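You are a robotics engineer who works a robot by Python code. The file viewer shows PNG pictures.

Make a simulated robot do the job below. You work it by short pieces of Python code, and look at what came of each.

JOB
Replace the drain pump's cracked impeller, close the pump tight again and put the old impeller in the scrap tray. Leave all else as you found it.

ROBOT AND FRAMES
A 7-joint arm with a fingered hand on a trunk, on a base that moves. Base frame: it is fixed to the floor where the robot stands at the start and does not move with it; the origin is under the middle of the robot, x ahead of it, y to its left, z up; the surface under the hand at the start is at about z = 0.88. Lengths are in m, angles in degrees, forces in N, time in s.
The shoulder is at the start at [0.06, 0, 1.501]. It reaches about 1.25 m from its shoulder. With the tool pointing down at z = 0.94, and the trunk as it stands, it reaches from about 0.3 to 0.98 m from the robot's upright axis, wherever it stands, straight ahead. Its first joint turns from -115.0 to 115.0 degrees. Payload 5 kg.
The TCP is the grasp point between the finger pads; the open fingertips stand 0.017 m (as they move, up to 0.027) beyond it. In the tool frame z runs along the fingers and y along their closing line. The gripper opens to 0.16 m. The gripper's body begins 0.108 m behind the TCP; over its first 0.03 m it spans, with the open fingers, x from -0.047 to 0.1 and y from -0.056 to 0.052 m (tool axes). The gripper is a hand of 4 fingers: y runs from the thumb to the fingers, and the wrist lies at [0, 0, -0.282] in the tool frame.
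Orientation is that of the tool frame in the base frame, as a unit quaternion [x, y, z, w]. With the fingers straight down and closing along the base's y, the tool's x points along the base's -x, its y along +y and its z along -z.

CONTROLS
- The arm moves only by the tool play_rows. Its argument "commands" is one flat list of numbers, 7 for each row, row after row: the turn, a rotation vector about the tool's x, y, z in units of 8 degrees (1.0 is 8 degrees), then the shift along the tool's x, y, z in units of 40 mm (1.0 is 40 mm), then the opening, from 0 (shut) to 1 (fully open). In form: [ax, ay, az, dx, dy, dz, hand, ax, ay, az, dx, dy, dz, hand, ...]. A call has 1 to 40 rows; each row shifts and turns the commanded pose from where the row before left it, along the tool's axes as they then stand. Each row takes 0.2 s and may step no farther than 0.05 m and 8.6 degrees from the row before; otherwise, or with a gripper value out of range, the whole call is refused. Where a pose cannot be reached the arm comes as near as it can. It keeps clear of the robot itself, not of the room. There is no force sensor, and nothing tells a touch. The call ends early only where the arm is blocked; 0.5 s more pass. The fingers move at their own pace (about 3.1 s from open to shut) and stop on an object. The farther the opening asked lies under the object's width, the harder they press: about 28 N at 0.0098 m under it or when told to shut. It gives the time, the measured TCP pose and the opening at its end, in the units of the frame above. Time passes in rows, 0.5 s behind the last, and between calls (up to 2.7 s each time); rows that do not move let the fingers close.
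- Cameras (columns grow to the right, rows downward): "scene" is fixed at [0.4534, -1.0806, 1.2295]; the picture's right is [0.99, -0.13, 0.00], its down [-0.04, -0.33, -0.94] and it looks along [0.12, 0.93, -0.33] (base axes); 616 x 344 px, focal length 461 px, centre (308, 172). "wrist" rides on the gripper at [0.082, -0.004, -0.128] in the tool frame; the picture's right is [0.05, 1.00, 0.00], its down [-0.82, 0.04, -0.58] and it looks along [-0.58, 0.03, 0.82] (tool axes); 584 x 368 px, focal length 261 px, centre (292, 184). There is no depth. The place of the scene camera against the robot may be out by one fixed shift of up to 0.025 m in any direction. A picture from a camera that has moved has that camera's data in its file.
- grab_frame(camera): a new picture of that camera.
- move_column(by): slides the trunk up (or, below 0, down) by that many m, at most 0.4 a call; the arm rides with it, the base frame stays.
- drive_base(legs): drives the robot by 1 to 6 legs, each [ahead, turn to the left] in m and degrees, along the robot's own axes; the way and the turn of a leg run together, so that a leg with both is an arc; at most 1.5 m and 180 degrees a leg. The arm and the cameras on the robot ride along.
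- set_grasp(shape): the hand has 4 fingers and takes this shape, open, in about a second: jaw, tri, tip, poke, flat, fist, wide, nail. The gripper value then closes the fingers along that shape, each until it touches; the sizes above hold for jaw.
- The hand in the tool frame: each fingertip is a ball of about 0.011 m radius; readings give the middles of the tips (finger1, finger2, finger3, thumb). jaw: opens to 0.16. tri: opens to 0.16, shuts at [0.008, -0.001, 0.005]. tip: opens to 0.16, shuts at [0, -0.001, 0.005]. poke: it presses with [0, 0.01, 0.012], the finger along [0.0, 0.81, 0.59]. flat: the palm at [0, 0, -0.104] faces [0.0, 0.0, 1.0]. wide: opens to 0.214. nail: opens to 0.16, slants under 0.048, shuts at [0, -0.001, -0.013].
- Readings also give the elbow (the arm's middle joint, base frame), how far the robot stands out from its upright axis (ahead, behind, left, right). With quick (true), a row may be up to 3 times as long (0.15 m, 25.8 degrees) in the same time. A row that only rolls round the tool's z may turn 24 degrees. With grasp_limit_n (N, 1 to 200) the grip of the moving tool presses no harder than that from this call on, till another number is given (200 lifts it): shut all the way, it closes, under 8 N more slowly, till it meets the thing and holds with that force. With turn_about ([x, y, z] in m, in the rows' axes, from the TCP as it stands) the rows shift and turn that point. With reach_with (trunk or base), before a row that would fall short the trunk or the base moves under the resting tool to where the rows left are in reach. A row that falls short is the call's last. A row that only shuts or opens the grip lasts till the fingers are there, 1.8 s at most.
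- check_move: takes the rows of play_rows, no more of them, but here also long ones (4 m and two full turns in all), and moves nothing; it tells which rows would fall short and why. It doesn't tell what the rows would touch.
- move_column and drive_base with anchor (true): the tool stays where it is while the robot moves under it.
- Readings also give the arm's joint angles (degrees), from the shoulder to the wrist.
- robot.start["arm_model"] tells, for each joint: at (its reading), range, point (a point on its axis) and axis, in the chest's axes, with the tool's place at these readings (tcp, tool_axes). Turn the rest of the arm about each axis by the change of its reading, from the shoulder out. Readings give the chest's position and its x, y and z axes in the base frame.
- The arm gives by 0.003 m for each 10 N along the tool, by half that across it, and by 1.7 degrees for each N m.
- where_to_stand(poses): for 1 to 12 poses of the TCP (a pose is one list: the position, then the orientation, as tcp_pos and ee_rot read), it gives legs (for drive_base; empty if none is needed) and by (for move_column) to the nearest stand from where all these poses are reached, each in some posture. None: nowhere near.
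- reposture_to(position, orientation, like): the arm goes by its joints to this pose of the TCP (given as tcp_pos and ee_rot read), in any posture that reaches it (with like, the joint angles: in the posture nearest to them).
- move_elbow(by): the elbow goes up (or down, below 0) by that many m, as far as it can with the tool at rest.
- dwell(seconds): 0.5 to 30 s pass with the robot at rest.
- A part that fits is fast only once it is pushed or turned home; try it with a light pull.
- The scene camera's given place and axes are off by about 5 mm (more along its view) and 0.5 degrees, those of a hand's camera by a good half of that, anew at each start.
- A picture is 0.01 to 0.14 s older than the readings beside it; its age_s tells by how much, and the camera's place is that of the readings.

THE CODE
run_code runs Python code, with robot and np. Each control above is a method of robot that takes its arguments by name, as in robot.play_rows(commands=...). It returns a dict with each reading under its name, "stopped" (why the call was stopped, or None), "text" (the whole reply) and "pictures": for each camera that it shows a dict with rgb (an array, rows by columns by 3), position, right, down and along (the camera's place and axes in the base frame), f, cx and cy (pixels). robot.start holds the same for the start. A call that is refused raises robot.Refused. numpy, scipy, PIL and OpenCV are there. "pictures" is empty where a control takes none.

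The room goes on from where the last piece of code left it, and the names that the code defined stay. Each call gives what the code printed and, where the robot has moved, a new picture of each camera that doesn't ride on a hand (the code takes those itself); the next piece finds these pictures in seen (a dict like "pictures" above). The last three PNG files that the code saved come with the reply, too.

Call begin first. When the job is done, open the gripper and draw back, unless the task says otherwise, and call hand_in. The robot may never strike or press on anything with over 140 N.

Request:
begin()

```text
The code runs in /workdir/runs/start0.
time_s: 0.0
tcp_pos: [0.7713, -0.0012, 1.1239]
ee_rot: [-0.001, 1.0, 0.0, 0.0]
width: 0.1601
shape: jaw
fingertips: [[0.0297, 0.09, 0.0073], [0.001, 0.0901, 0.007], [-0.0303, 0.0905, 0.0077], [-0.0003, -0.0918, 0.0041]]
joint angles: [8.8, 53.6, 12.3, 94.0, -17.7, 34.3, -76.7]
elbow: [0.4843, -0.057, 1.7631]
trunk travel left (down, up): [-0.856, 0.134]
robot x, y, heading: [-0.0005, -0.0024, -0.0]
stands out: [0.835, 0.31, 0.35, 0.35]
chest position: [-0.0003, -0.0001, 1.5001]
chest axes: [[1.0, 0.0, -0.0001], [0.0, 1.0, -0.0001], [0.0001, 0.0001, 1.0]]
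at 0 s; pictures: scene
```

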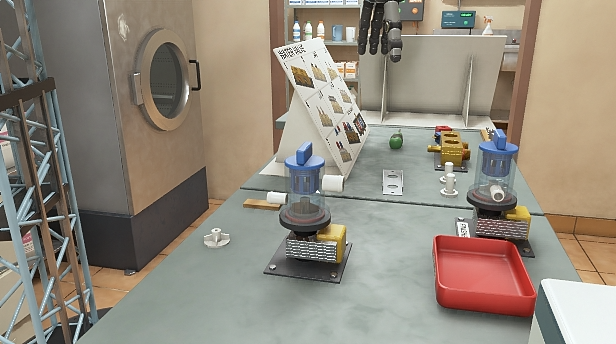

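```python
from PIL import Image
import json
print({k:v for k,v in robot.start.items() if k not in ('pictures',)})
def save(p,name,scale=2,crop=None):
    im=Image.fromarray(p['rgb'])
    if crop: im=im.crop(crop)
    im=im.resize((im.width*scale,im.height*scale),Image.LANCZOS); im.save(name)
r=robot.grab_frame(camera='scene'); ps=r['pictures']['scene']
r=robot.grab_frame(camera='wrist'); pw=r['pictures']['wrist']
print(r['text'])
print({k:v for k,v in pw.items() if k!='rgb'})
print({k:v for k,v in ps.items() if k!='rgb'})
save(ps,'s.png',3); save(pw,'w.png',3)
```

```text
{'stopped': None, 'text': 'time_s: 0.0\ntcp_pos: [0.7713, -0.0012, 1.1239]\nee_rot: [-0.001, 1.0, 0.0, 0.0]\nwidth: 0.1601\nshape: jaw\nfingertips: [[0.0297, 0.09, 0.0073], [0.001, 0.0901, 0.007], [-0.0303, 0.0905, 0.0077], [-0.0003, -0.0918, 0.0041]]\njoint angles: [8.8, 53.6, 12.3, 94.0, -17.7, 34.3, -76.7]\nelbow: [0.4843, -0.057, 1.7631]\ntrunk travel left (down, up): [-0.856, 0.134]\nrobot x, y, heading: [-0.0005, -0.0024, -0.0]\nstands out: [0.835, 0.31, 0.35, 0.35]\nchest position: [-0.0003, -0.0001, 1.5001]\nchest axes: [[1.0, 0.0, -0.0001], [0.0, 1.0, -0.0001], [0.0001, 0.0001, 1.0]]', 'time_s': 0.0, 'tcp_pos': [0.7713, -0.0012, 1.1239], 'ee_rot': [-0.001, 1.0, 0.0, 0.0], 'width': 0.1601, 'shape': 'jaw', 'fingertips': [[0.0297, 0.09, 0.0073], [0.001, 0.0901, 0.007], [-0.0303, 0.0905, 0.0077], [-0.0003, -0.0918, 0.0041]], 'joint angles': [8.8, 53.6, 12.3, 94.0, -17.7, 34.3, -76.7], 'elbow': [0.4843, -0.057, 1.7631], 'trunk travel left (down, up)': [-0.856, 0.134], 'robot x, y, heading': [-0.0005, -0.0024, -0.0], 'stands out': [0.835, 0.31, 0.35, 0.35], 'chest position': [-0.0003, -0.0001, 1.5001], 'chest axes': [[1.0, 0.0, -0.0001], [0.0, 1.0, -0.0001], [0.0001, 0.0001, 1.0]], 'arm_model': {'at':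 [8.84, 53.56, 12.33, 94.03, -17.74, 34.34, -76.65], 'range': [[-112.0, 112.0], [-18.0, 155.0], [-147.0, 147.0], [2.0, 147.0], [-164.0, 164.0], [-115.0, 115.0], [-172.0, 172.0]], 'point': [[0.0598, -0.0001, -0.0999], [0.0598, -0.0001, 0.0001], [0.1789, -0.0186, 0.089], [0.4828, -0.0565, 0.2627], [0.5999, -0.0423, 0.1642], [0.7719, -0.0014, -0.0945], [0.7719, -0.0014, -0.1645]], 'axis': [[0.0001, 0.0001, -1.0], [0.1536, 0.9881, 0.0001], [0.7949, -0.1236, 0.5941], [0.0247, 0.9848, 0.1719], [0.549, 0.1303, -0.8256], [-0.231, 0.9729, 0.0], [0.0002, 0.0, -1.0]], 'slides': [False, False, False, False, False, False, False], 'tcp': [0.7719, -0.0014, -0.3763], 'tool_axes': [[-1.0, -0.0001, -0.0002], [-0.0001, 1.0, 0.0], [0.0002, 0.0, -1.0]]}}
taken
{'position': array([ 0.6904, -0.005 ,  1.2517]), 'right': array([-5.120e-02,  9.987e-01, -8.000e-04]), 'down': array([0.8146, 0.0423, 0.5784]), 'along': array([ 0.5777,  0.0289, -0.8157]), 'f': 261.2, 'cx': 292.0, 'cy': 184.0, 'age_s': 0.042}
{'position': array([ 0.4534, -1.0806,  1.2295]), 'right': array([ 0.9915, -0.1303,  0.    ]), 'down': array([-0.0435, -0.3309, -0.9426]), 'along': array([ 0.1228,  0.9346, -0.3338]), 'f': 460.8, 'cx': 308.0, 'cy': 172.0, 'age_s': 0.041}
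at 0 s; pictures: s.png, w.png
```

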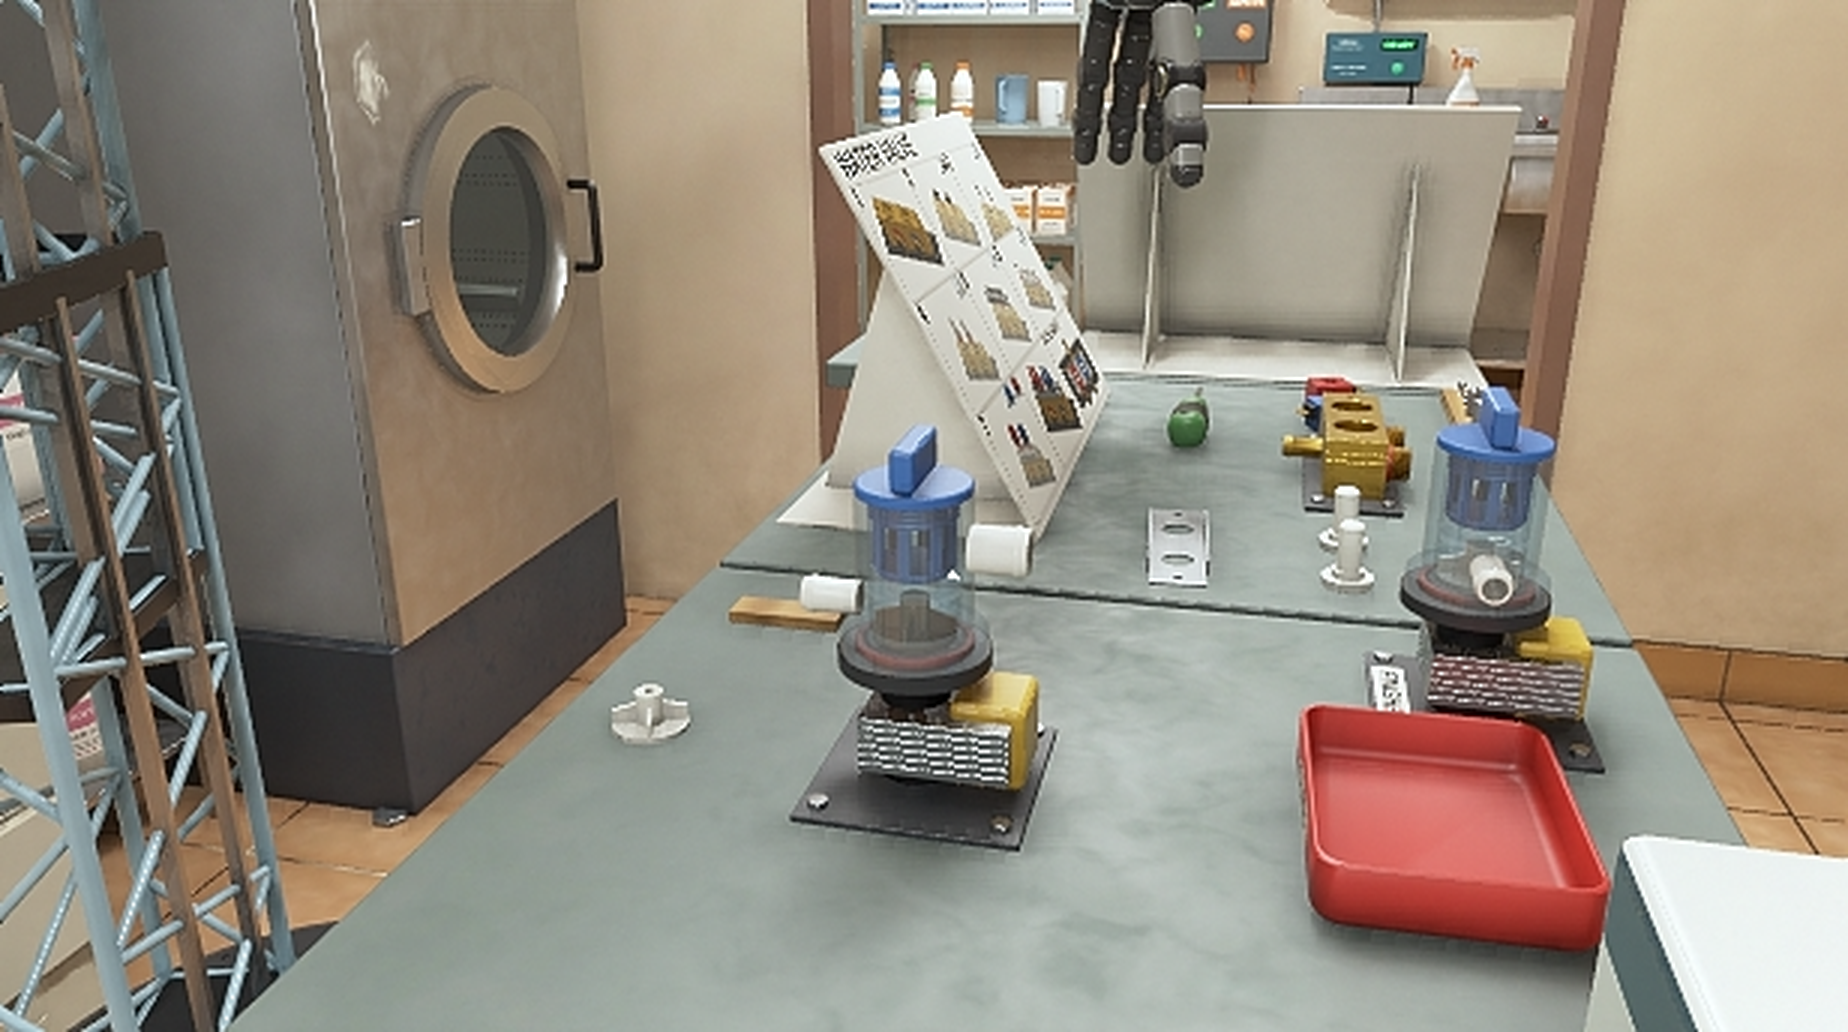

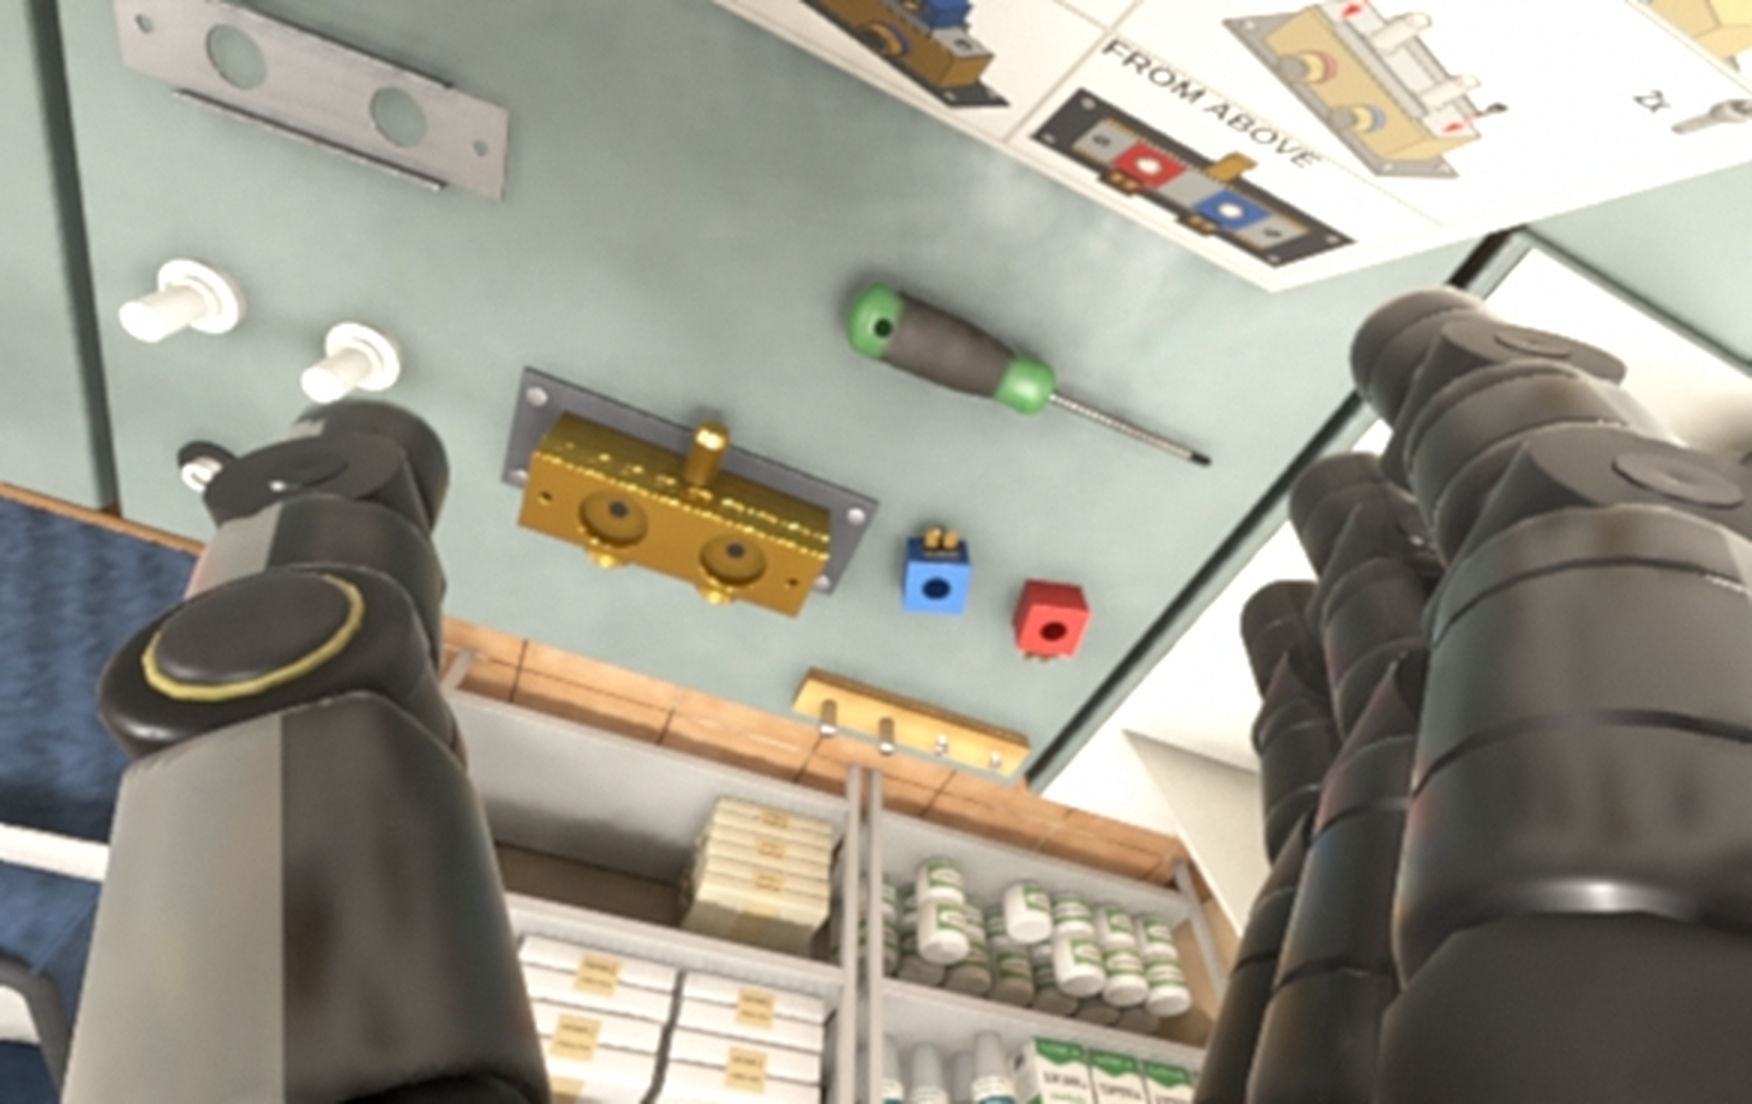

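```python
from scipy.spatial.transform import Rotation as Rot
def ray(p,u,v):
    d=p['along']+p['right']*(u-p['cx'])/p['f']+p['down']*(v-p['cy'])/p['f']
    return np.array(p['position']),d/np.linalg.norm(d)
def onz(p,u,v,z):
    o,d=ray(p,u,v); return o+d*(z-o[2])/d[2]
def proj(p,X):
    d=np.array(X)-p['position']; a=d@p['along']
    return np.array([p['cx']+p['f']*(d@p['right'])/a,p['cy']+p['f']*(d@p['down'])/a])
def tri(obs):
    A=np.zeros((3,3));b=np.zeros(3)
    for p,u,v in obs:
        o,d=ray(p,u,v);M=np.eye(3)-np.outer(d,d);A+=M;b+=M@o
    X=np.linalg.solve(A,b)
    return X,[np.round(proj(p,X)-[u,v],1) for p,u,v in obs]
np.set_printoptions(precision=4,suppress=True,linewidth=160)
for n,(u,v) in dict(imp=(217,241),pumpA=(308,260),pumpB=(495,235),tray=(485,290),wood=(262,205)).items():
    print(n,onz(ps,u,v,0.88))
save(ps,'a.png',7,(190,130,370,295)); save(ps,'b.png',7,(420,120,560,325))
```

```text
imp [ 0.3949 -0.4104  0.88  ]
pumpA [ 0.5313 -0.4879  0.88  ]
pumpB [ 0.8456 -0.4487  0.88  ]
tray [ 0.7527 -0.5946  0.88  ]
wood [ 0.4714 -0.276   0.88  ]
at 0 s; pictures: a.png, b.png
```

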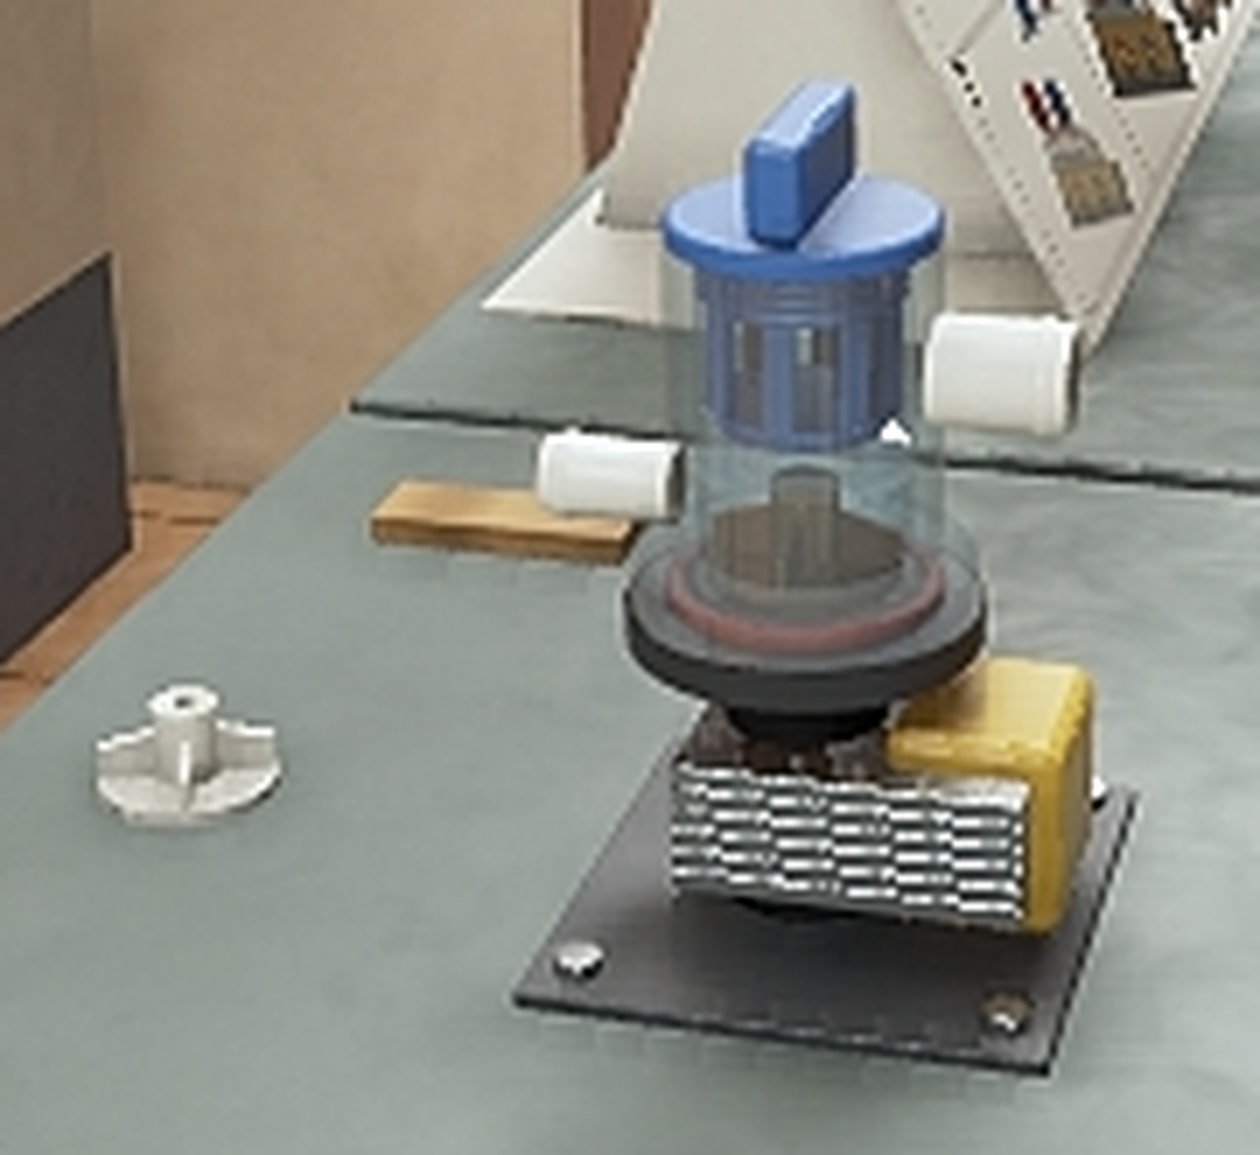

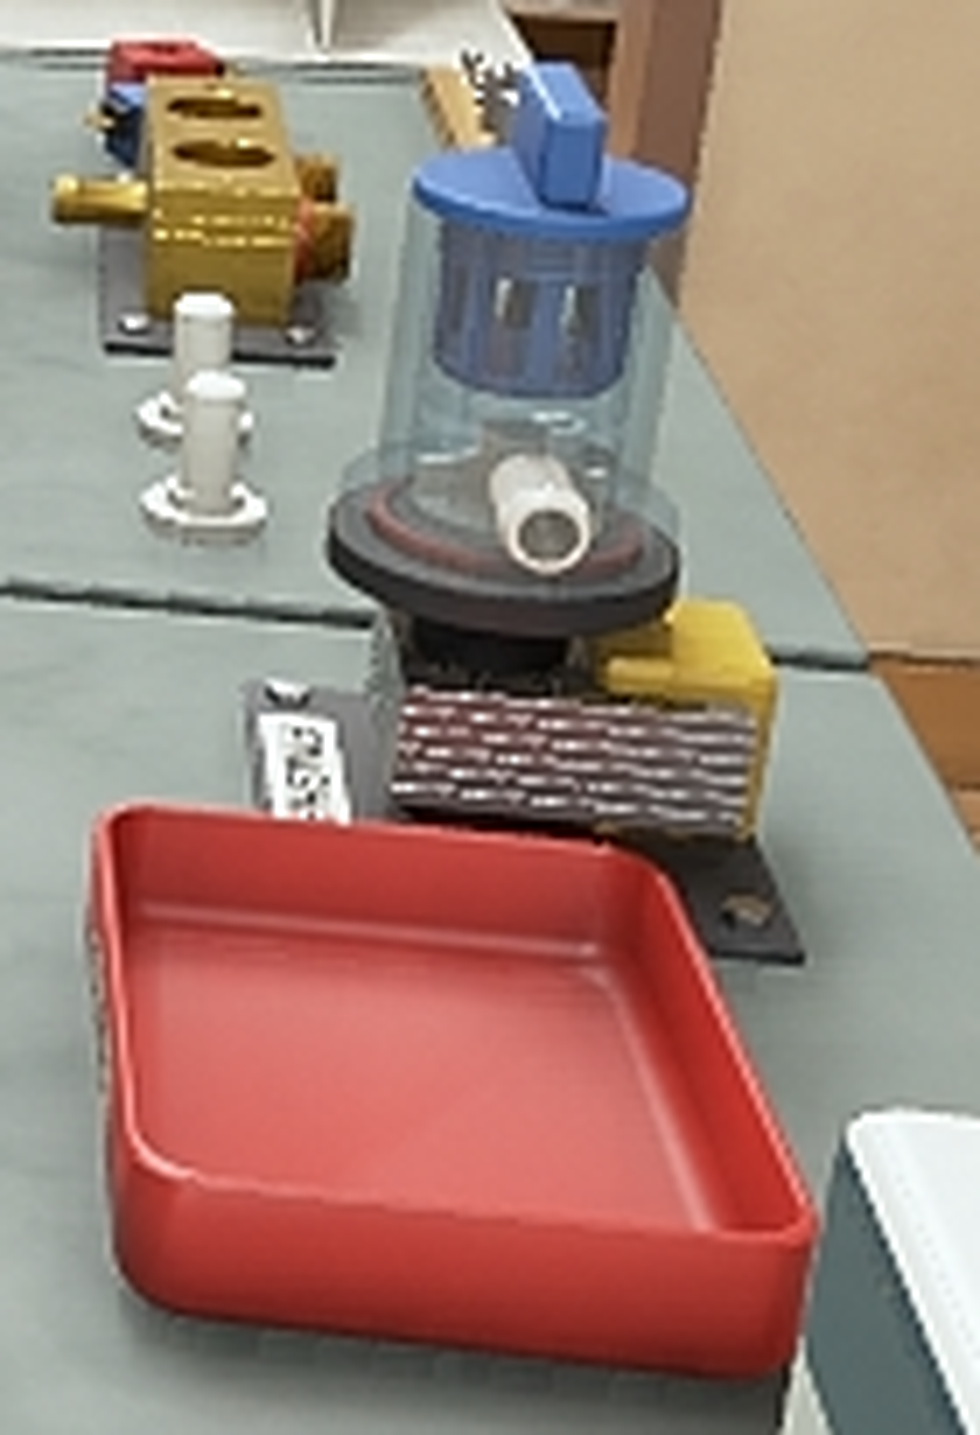

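```python
S={'r':robot.start,'grip':1.0}
def upd(r):
    if 'tcp_pos' in r: S['r']=r
    return r
def pose():
    r=S['r']; return np.array(r['tcp_pos']),Rot.from_quat(r['ee_rot'])
R0=Rot.from_quat([0,1,0,0])
def Rdown(yaw=0,pitch=0,roll=0):
    # yaw about base z ; pitch about tool y ; roll about tool x
    return Rot.from_euler('z',yaw,degrees=True)*R0*Rot.from_euler('y',pitch,degrees=True)*Rot.from_euler('x',roll,degrees=True)
def rows_between(p0,Ra,p1,Rb,grip,step=0.03,astep=7.0,nmin=1):
    rv=(Ra.inv()*Rb).as_rotvec()
    n=int(max(nmin,np.ceil(np.linalg.norm(p1-p0)/step),np.ceil(np.degrees(np.linalg.norm(rv))/astep)))
    rows=[];Rc=Ra
    for i in range(n):
        d=Rc.inv().apply((p1-p0)/n)
        rows.append(list(np.degrees(rv/n)/8)+list(d/0.04)+[grip])
        Rc=Rc*Rot.from_rotvec(rv/n)
    return rows
def play(rows,**kw):
    r=None
    for i in range(0,len(rows),40):
        r=upd(robot.play_rows(commands=[float(x) for row in rows[i:i+40] for x in row],**kw))
        if r['stopped']: print('STOPPED',r['stopped']); break
    S['grip']=rows[-1][6]
    return r
def show():
    r=S['r'];p,R=pose()
    e=(R*R0.inv()).as_euler('xyz',degrees=True)
    print('t',r['time_s'],'p',p,'eul',np.round(e,1),'w',r['width'],'J',r['joint angles'],'elb',r['elbow'])
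def goto(p1,Rb=None,grip=None,step=0.03,astep=7.0,quiet=False,**kw):
    p0,Ra=pose()
    if Rb is None: Rb=Ra
    if grip is None: grip=S['grip']
    r=play(rows_between(p0,Ra,np.array(p1,float),Rb,grip,step,astep),**kw)
    if not quiet: show()
    return r
def check(p1,Rb=None):
    p0,Ra=pose()
    if Rb is None: Rb=Ra
    rows=rows_between(p0,Ra,np.array(p1,float),Rb,S['grip'],0.05,10)
    r=robot.check_move(commands=[float(x) for row in rows for x in row]); print(r['text']); return r
def wrist(name='w.png',scale=3,crop=None):
    p=robot.grab_frame(camera='wrist')['pictures']['wrist']
    if name: save(p,name,scale,crop)
    return p
def scene(name='s.png',scale=3,crop=None):
    p=robot.grab_frame(camera='scene')['pictures']['scene']
    if name: save(p,name,scale,crop)
    return p
print(onz(ps,346,178,0.88), onz(ps,260,173,0.88))
r=goto([0.77,0,1.30],Rdown()); print(r['text'])
check([0.55,-0.45,1.30],Rdown())
```

```text
[ 0.6594 -0.1519  0.88  ] [ 0.4736 -0.0946  0.88  ]
t 1.8 p [ 0.7679 -0.0008  1.2999] eul [0.  0.  0.1] w 0.1601 J [11.9, 39.4, 16.8, 95.0, -14.3, 47.7, -79.1] elb [0.4058, -0.0598, 1.8607]
time_s: 1.8
tcp_pos: [0.7679, -0.0008, 1.2999]
ee_rot: [-0.001, 1.0, 0.0, 0.0]
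width: 0.1601
shape: jaw
fingertips: [[0.0302, 0.0896, 0.0066], [0.0006, 0.0896, 0.0064], [-0.0302, 0.0892, 0.0055], [-0.0003, -0.0918, 0.0041]]
joint angles: [11.9, 39.4, 16.8, 95.0, -14.3, 47.7, -79.1]
elbow: [0.4058, -0.0598, 1.8607]
joints allow a turn about the tool's z of: [300.0, -130.0]
trunk travel left (down, up): [-0.856, 0.134]
robot x, y, heading: [-0.0005, -0.0024, -0.0]
stands out: [0.83, 0.31, 0.35, 0.35]
chest position: [0.0, -0.0002, 1.5]
chest axes: [[1.0, 0.0, -0.0004], [0.0, 1.0, 0.0], [0.0004, 0.0, 1.0]]
every row is in reach
fingertips at the last pose, as now bent (base frame): [[0.522, -0.358, 1.295], [0.552, -0.359, 1.295], [0.582, -0.359, 1.295], [0.551, -0.541, 1.297]]
at 2 s; pictures: scene
```

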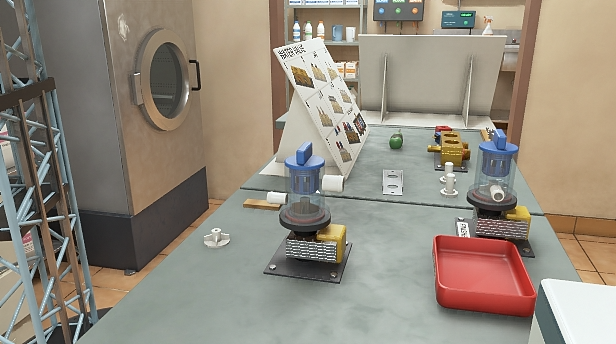

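```python
r=goto([0.50,-0.48,1.30],Rdown())
w1=wrist()
```

```text
t 6.1 p [ 0.5019 -0.4783  1.2997] eul [ 0.2  0.  -0.3] w 0.1601 J [59.9, 34.3, 16.3, 104.5, -13.1, 43.1, -126.3] elb [0.2286, -0.2676, 1.891]
at 6 s; pictures: scene, w.png
```

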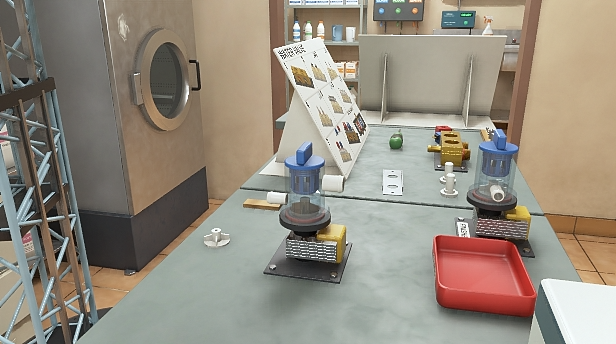

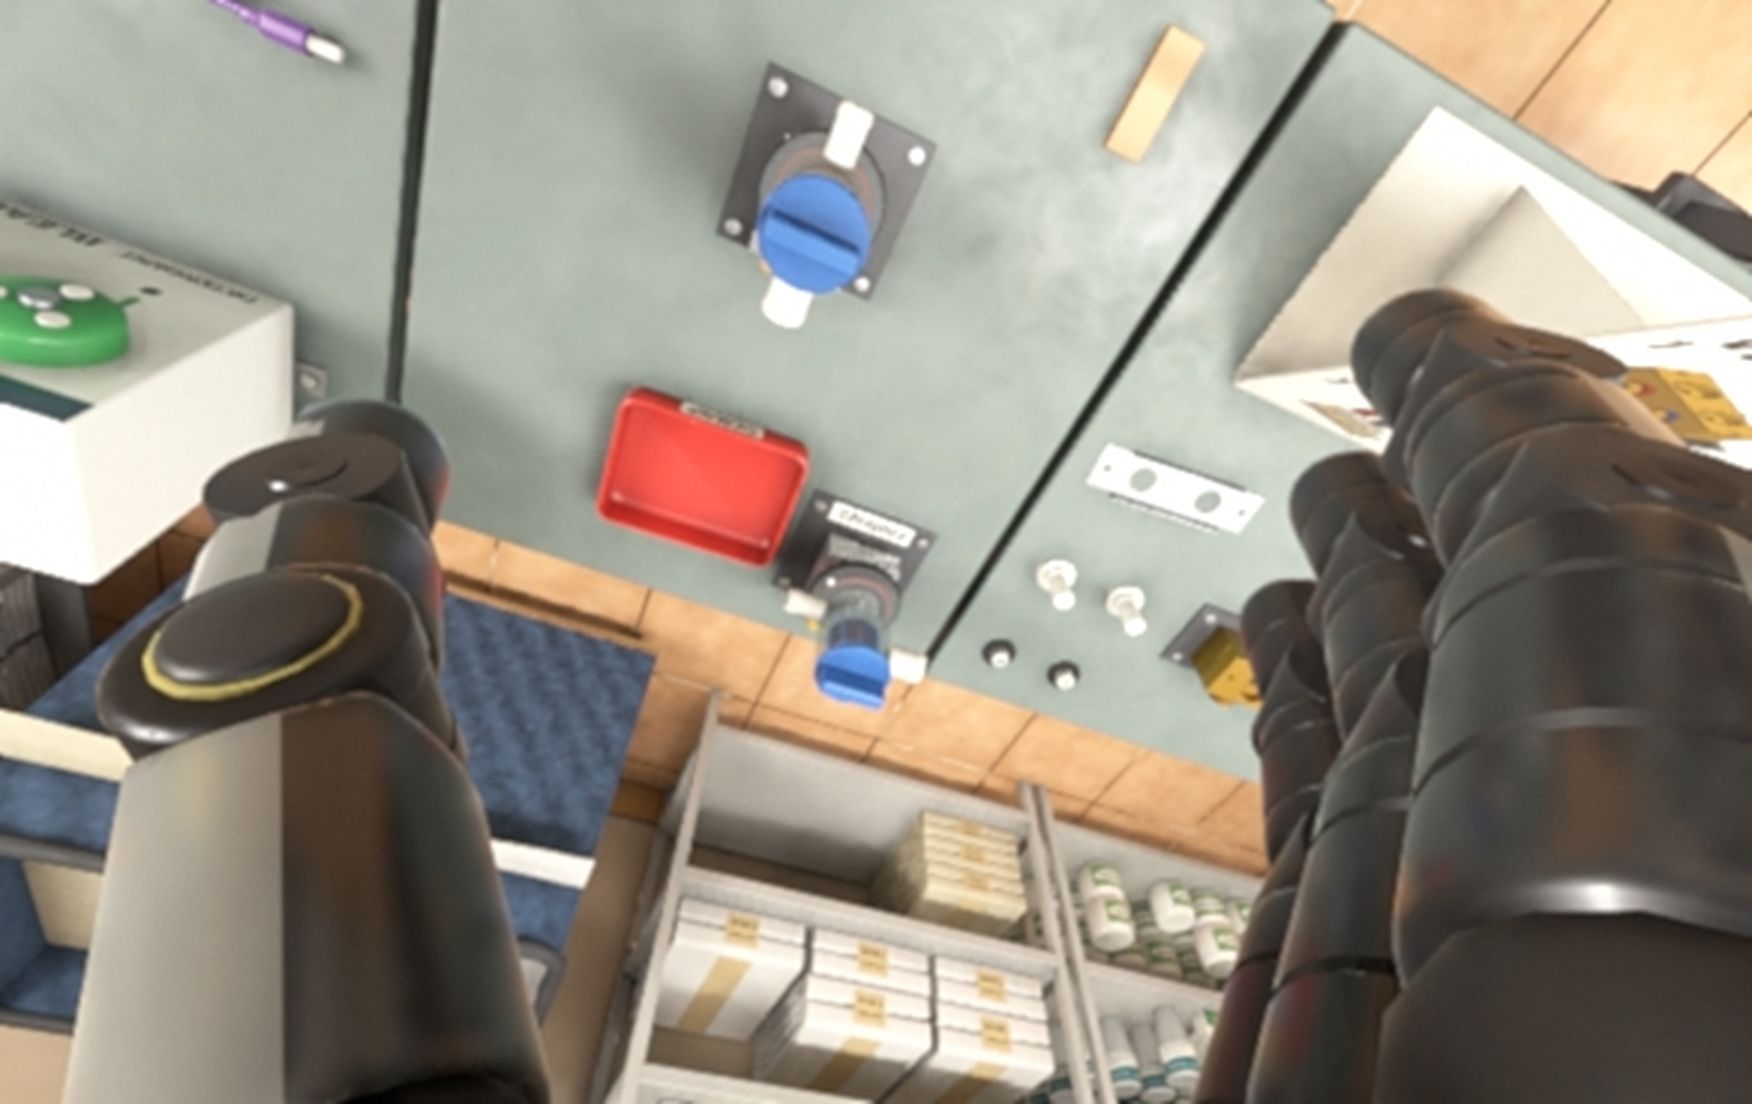

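```python
print(tri([(ps,190+800/7,130+115/7),(w1,812/3,241/3)]))
print('plate corners',[onz(w1,u/3,v/3,0.883) for u,v in [(770,63),(935,145),(870,298),(717,232)]])
print('plate scene',[onz(ps,190+u/7,130+v/7,0.883) for u,v in [(513,997),(1048,1070),(1138,793)]])
print('tray',[onz(w1,u/3,v/3,0.91) for u,v in [(630,385),(812,445),(770,570),(595,515)]])
print('wood',[onz(w1,u/3,v/3,0.888) for u,v in [(1170,25),(1204,42),(1138,162),(1105,148)]])
r=goto([0.44,-0.46,1.17],Rdown(-15))
w2=wrist()
```

```text
(array([ 0.5178, -0.5058,  1.0584]), [array([-4.7,  1.3]), array([-0.3,  5. ])])
plate corners [array([ 0.4552, -0.5409,  0.883 ]), array([ 0.4941, -0.4398,  0.883 ]), array([ 0.5908, -0.4763,  0.883 ]), array([ 0.5518, -0.579 ,  0.883 ])]
plate scene [array([ 0.4644, -0.5183,  0.883 ]), array([ 0.565 , -0.5577,  0.883 ]), array([ 0.6065, -0.4515,  0.883 ])]
tray [array([ 0.6506, -0.6426,  0.91  ]), array([ 0.6923, -0.515 ,  0.91  ]), array([ 0.809 , -0.5497,  0.91  ]), array([ 0.7609, -0.6846,  0.91  ])]
wood [array([ 0.4261, -0.3112,  0.888 ]), array([ 0.4333, -0.2894,  0.888 ]), array([ 0.4973, -0.3126,  0.888 ]), array([ 0.4904, -0.3349,  0.888 ])]
t 7.6 p [ 0.4386 -0.4624  1.1695] eul [ -0.1   0.1 -14.9] w 0.1601 J [57.2, 41.2, 8.2, 113.6, -12.7, 26.1, -114.6] elb [0.2617, -0.2983, 1.8497]
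at 8 s; pictures: scene, w.png
```

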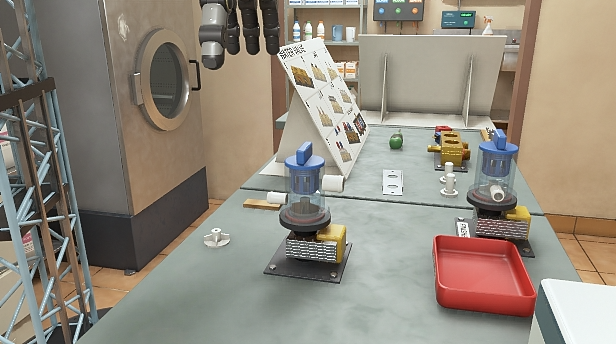

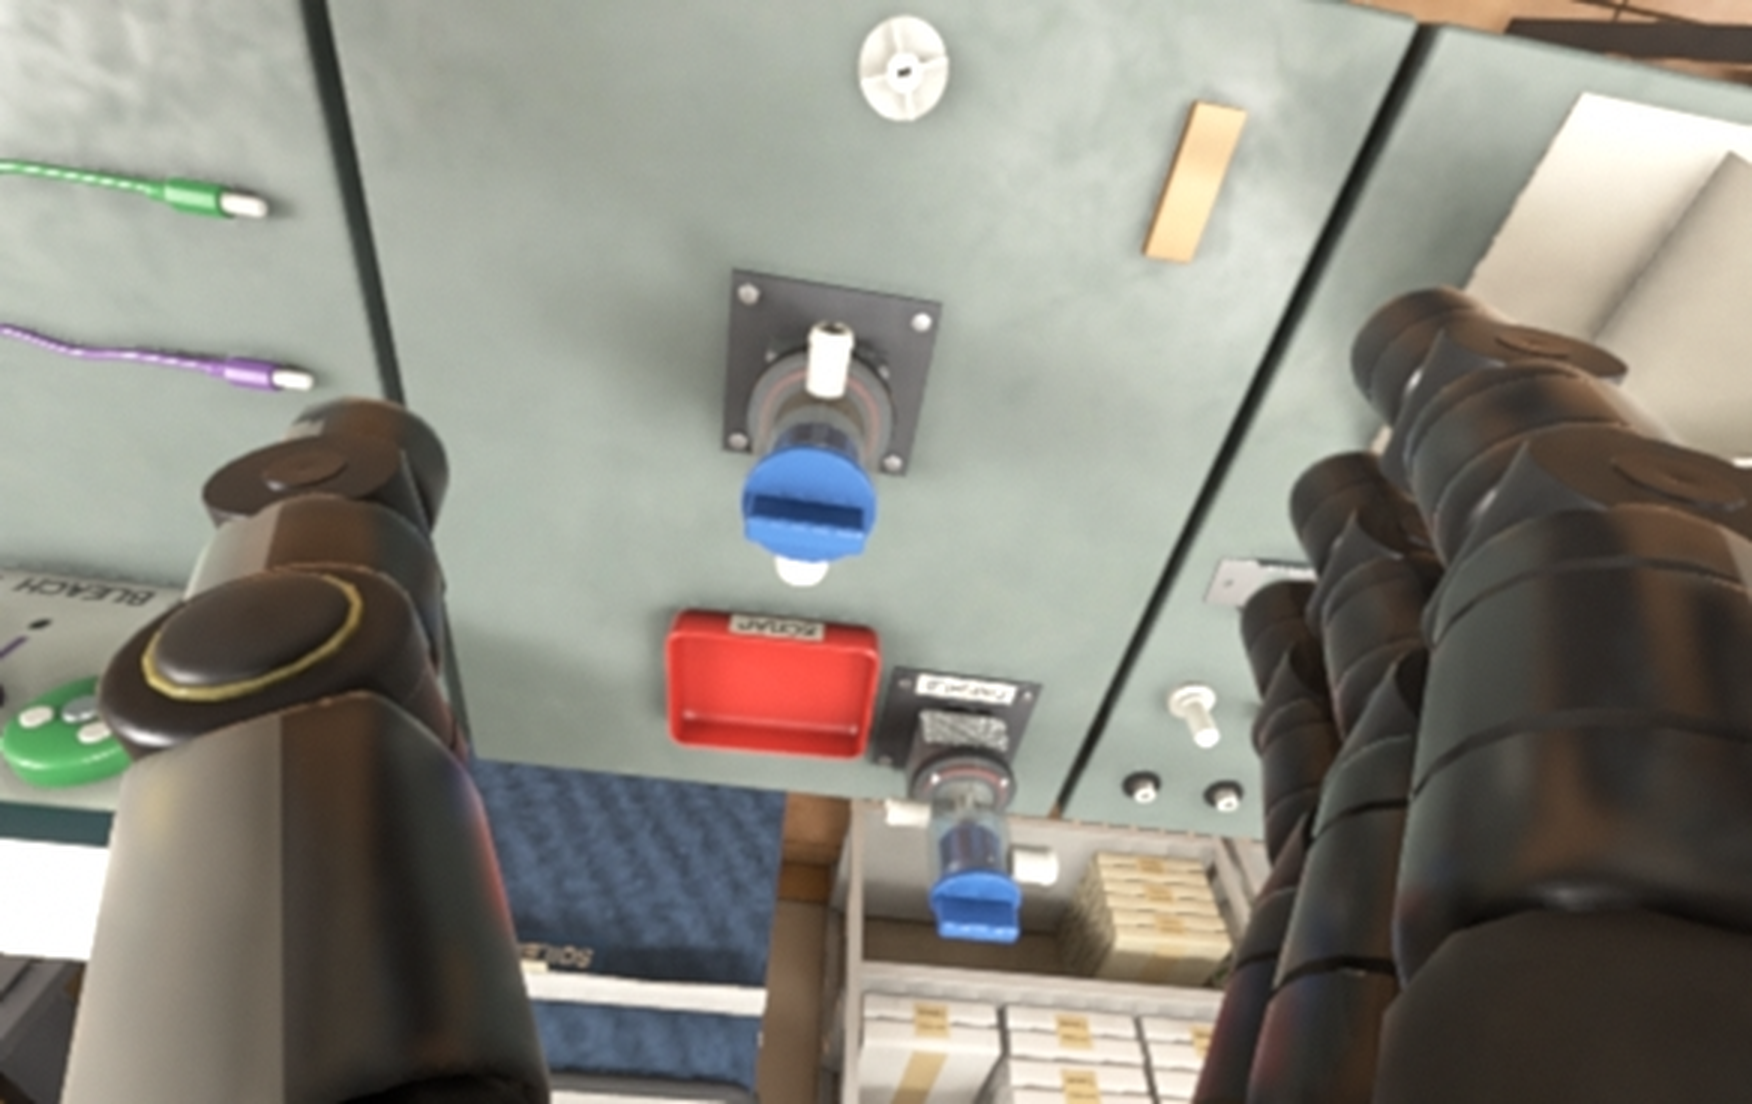

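```python
PC=np.array([0.523,-0.509])
def view_at(target,yaw,pitch,dist):
    R=Rdown(yaw,pitch)
    al=R.apply([-0.58,0.03,0.82]); cam=np.array(target)-al*dist
    return cam-R.apply([0.082,-0.004,-0.128]),R
p,R=view_at([*PC,0.975],-20,-25,0.23); print(p); check(p,R)
r=goto(p+[0,0,0.08],R); r=goto(p,R)
w3=wrist('w.png',6,(190,70,400,290))
save(w3,'w2.png',3)
```

```text
[ 0.4542 -0.487   1.0082]
every row is in reach
fingertips at the last pose, as now bent (base frame): [[0.463, -0.392, 0.992], [0.488, -0.402, 1.004], [0.514, -0.411, 1.017], [0.425, -0.572, 1.006]]
t 8.9 p [ 0.4551 -0.486   1.0908] eul [ -0.  -25.  -20.1] w 0.1601 J [74.0, 51.6, 19.0, 120.8, -14.8, -9.5, -119.3] elb [0.1878, -0.3935, 1.7767]
t 10.2 p [ 0.4553 -0.4855  1.0068] eul [  0.1 -25.2 -20. ] w 0.1601 J [72.1, 61.1, 16.1, 116.6, -15.3, -14.9, -121.0] elb [0.2132, -0.4317, 1.7082]
at 10 s; pictures: scene, w.png, w2.png
```

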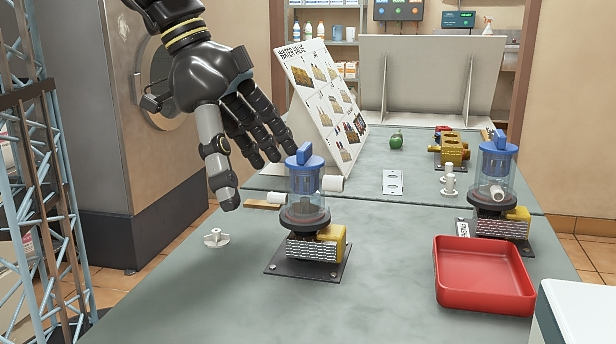

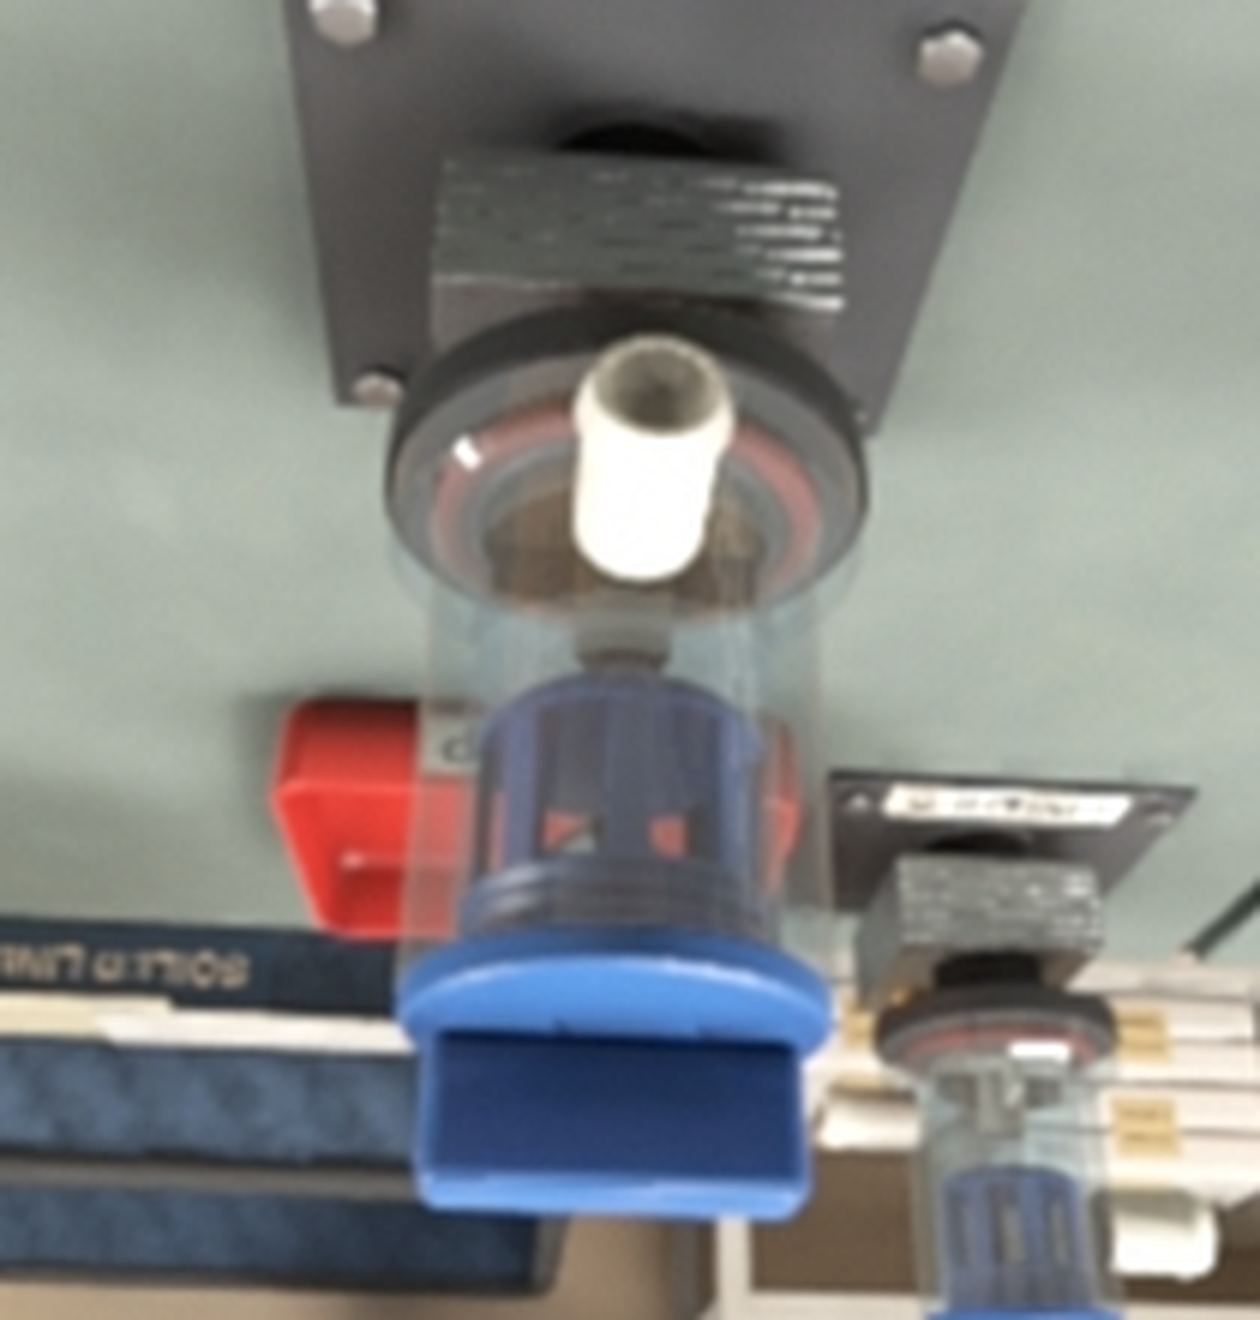

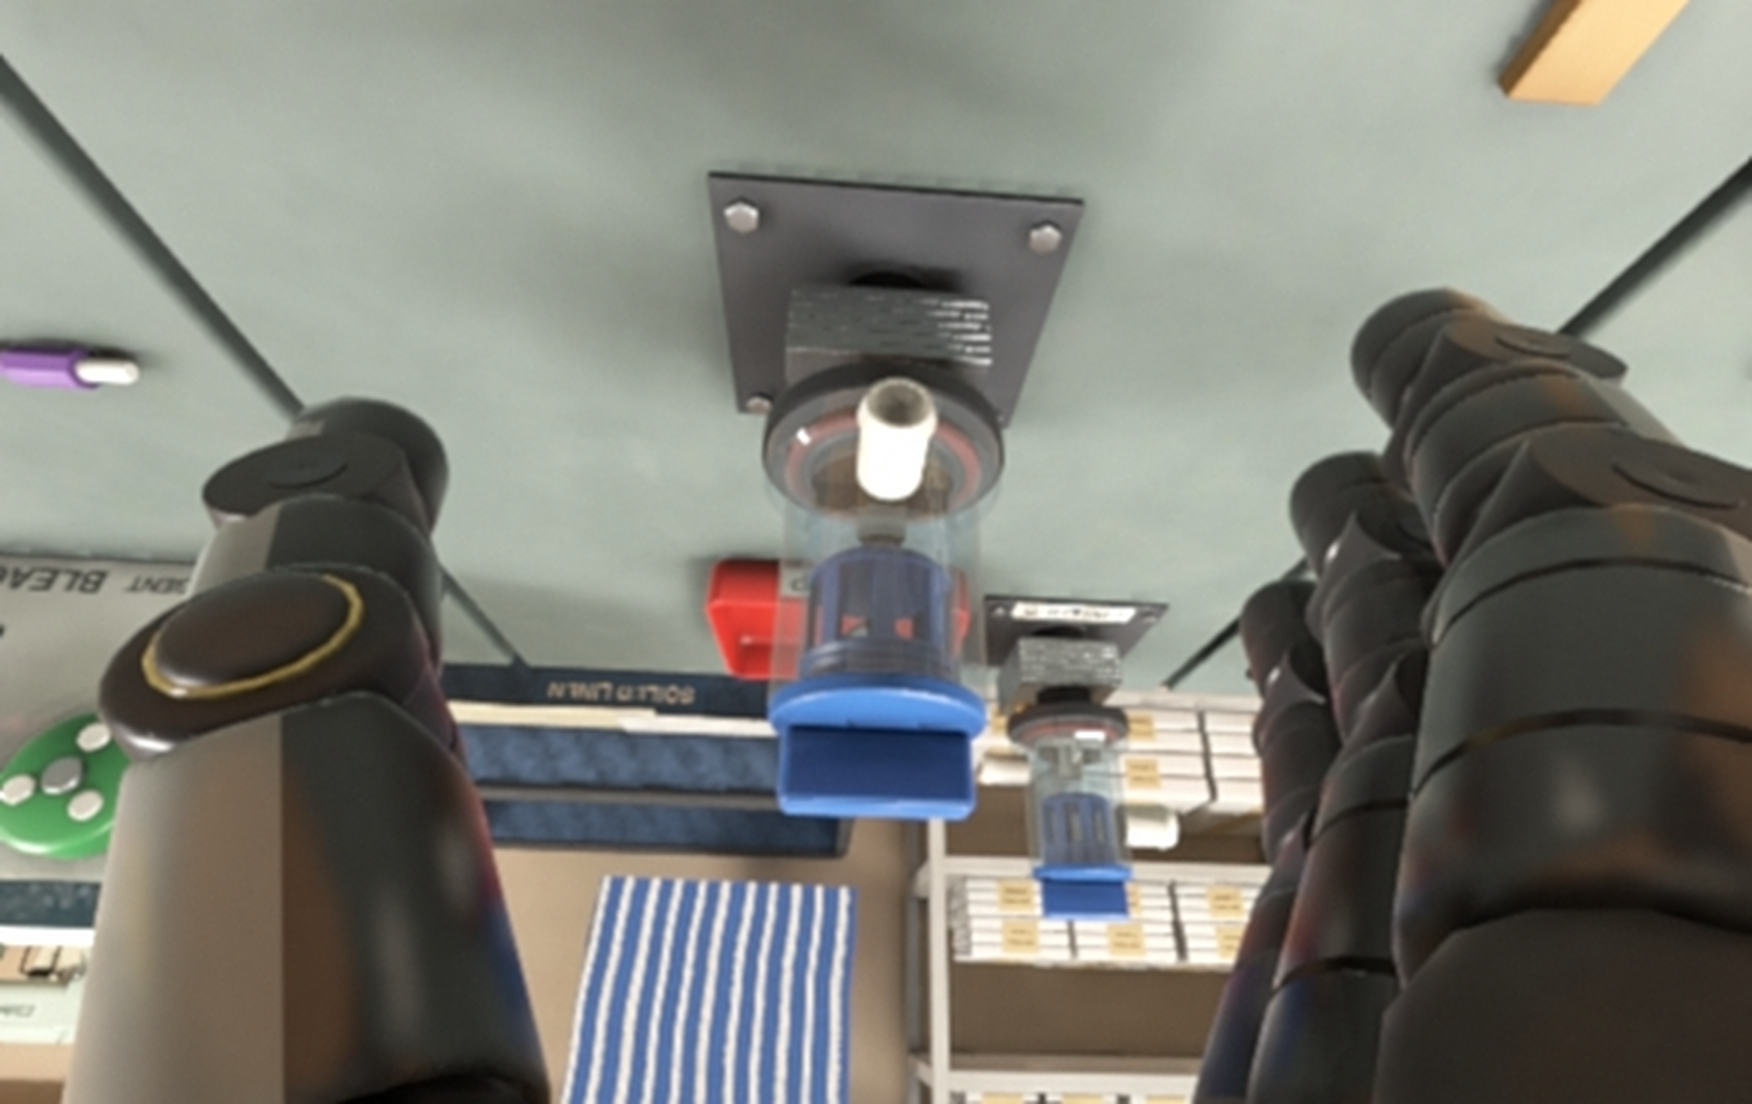

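```python
def saver(p,name,scale=3,crop=None):
    im=Image.fromarray(p['rgb'])
    if crop: im=im.crop(crop)
    im=im.resize((im.width*scale,im.height*scale),Image.BICUBIC).rotate(180); im.save(name)
views={}
for yaw in (-45,-70):
    p,R=view_at([*PC,0.975],yaw,-25,0.22); r=goto(p,R,astep=5)
    views[yaw]=wrist(None)
saver(views[-45],'a.png',6,(190,70,400,290));saver(views[-70],'b.png',6,(190,70,400,290))
```

```text
t 12.0 p [ 0.4751 -0.4677  1.0037] eul [ -0.4 -25.3 -44.7] w 0.1601 J [58.3, 60.1, 9.9, 119.4, 10.5, -24.5, -111.0] elb [0.3051, -0.3861, 1.7138]
t 13.5 p [ 0.4987 -0.4492  1.0016] eul [  0.6 -24.9 -70.2] w 0.1601 J [45.2, 59.9, 5.3, 117.1, 38.7, -24.8, -102.4] elb [0.3817, -0.3197, 1.7131]
at 14 s; pictures: scene, a.png, b.png
```

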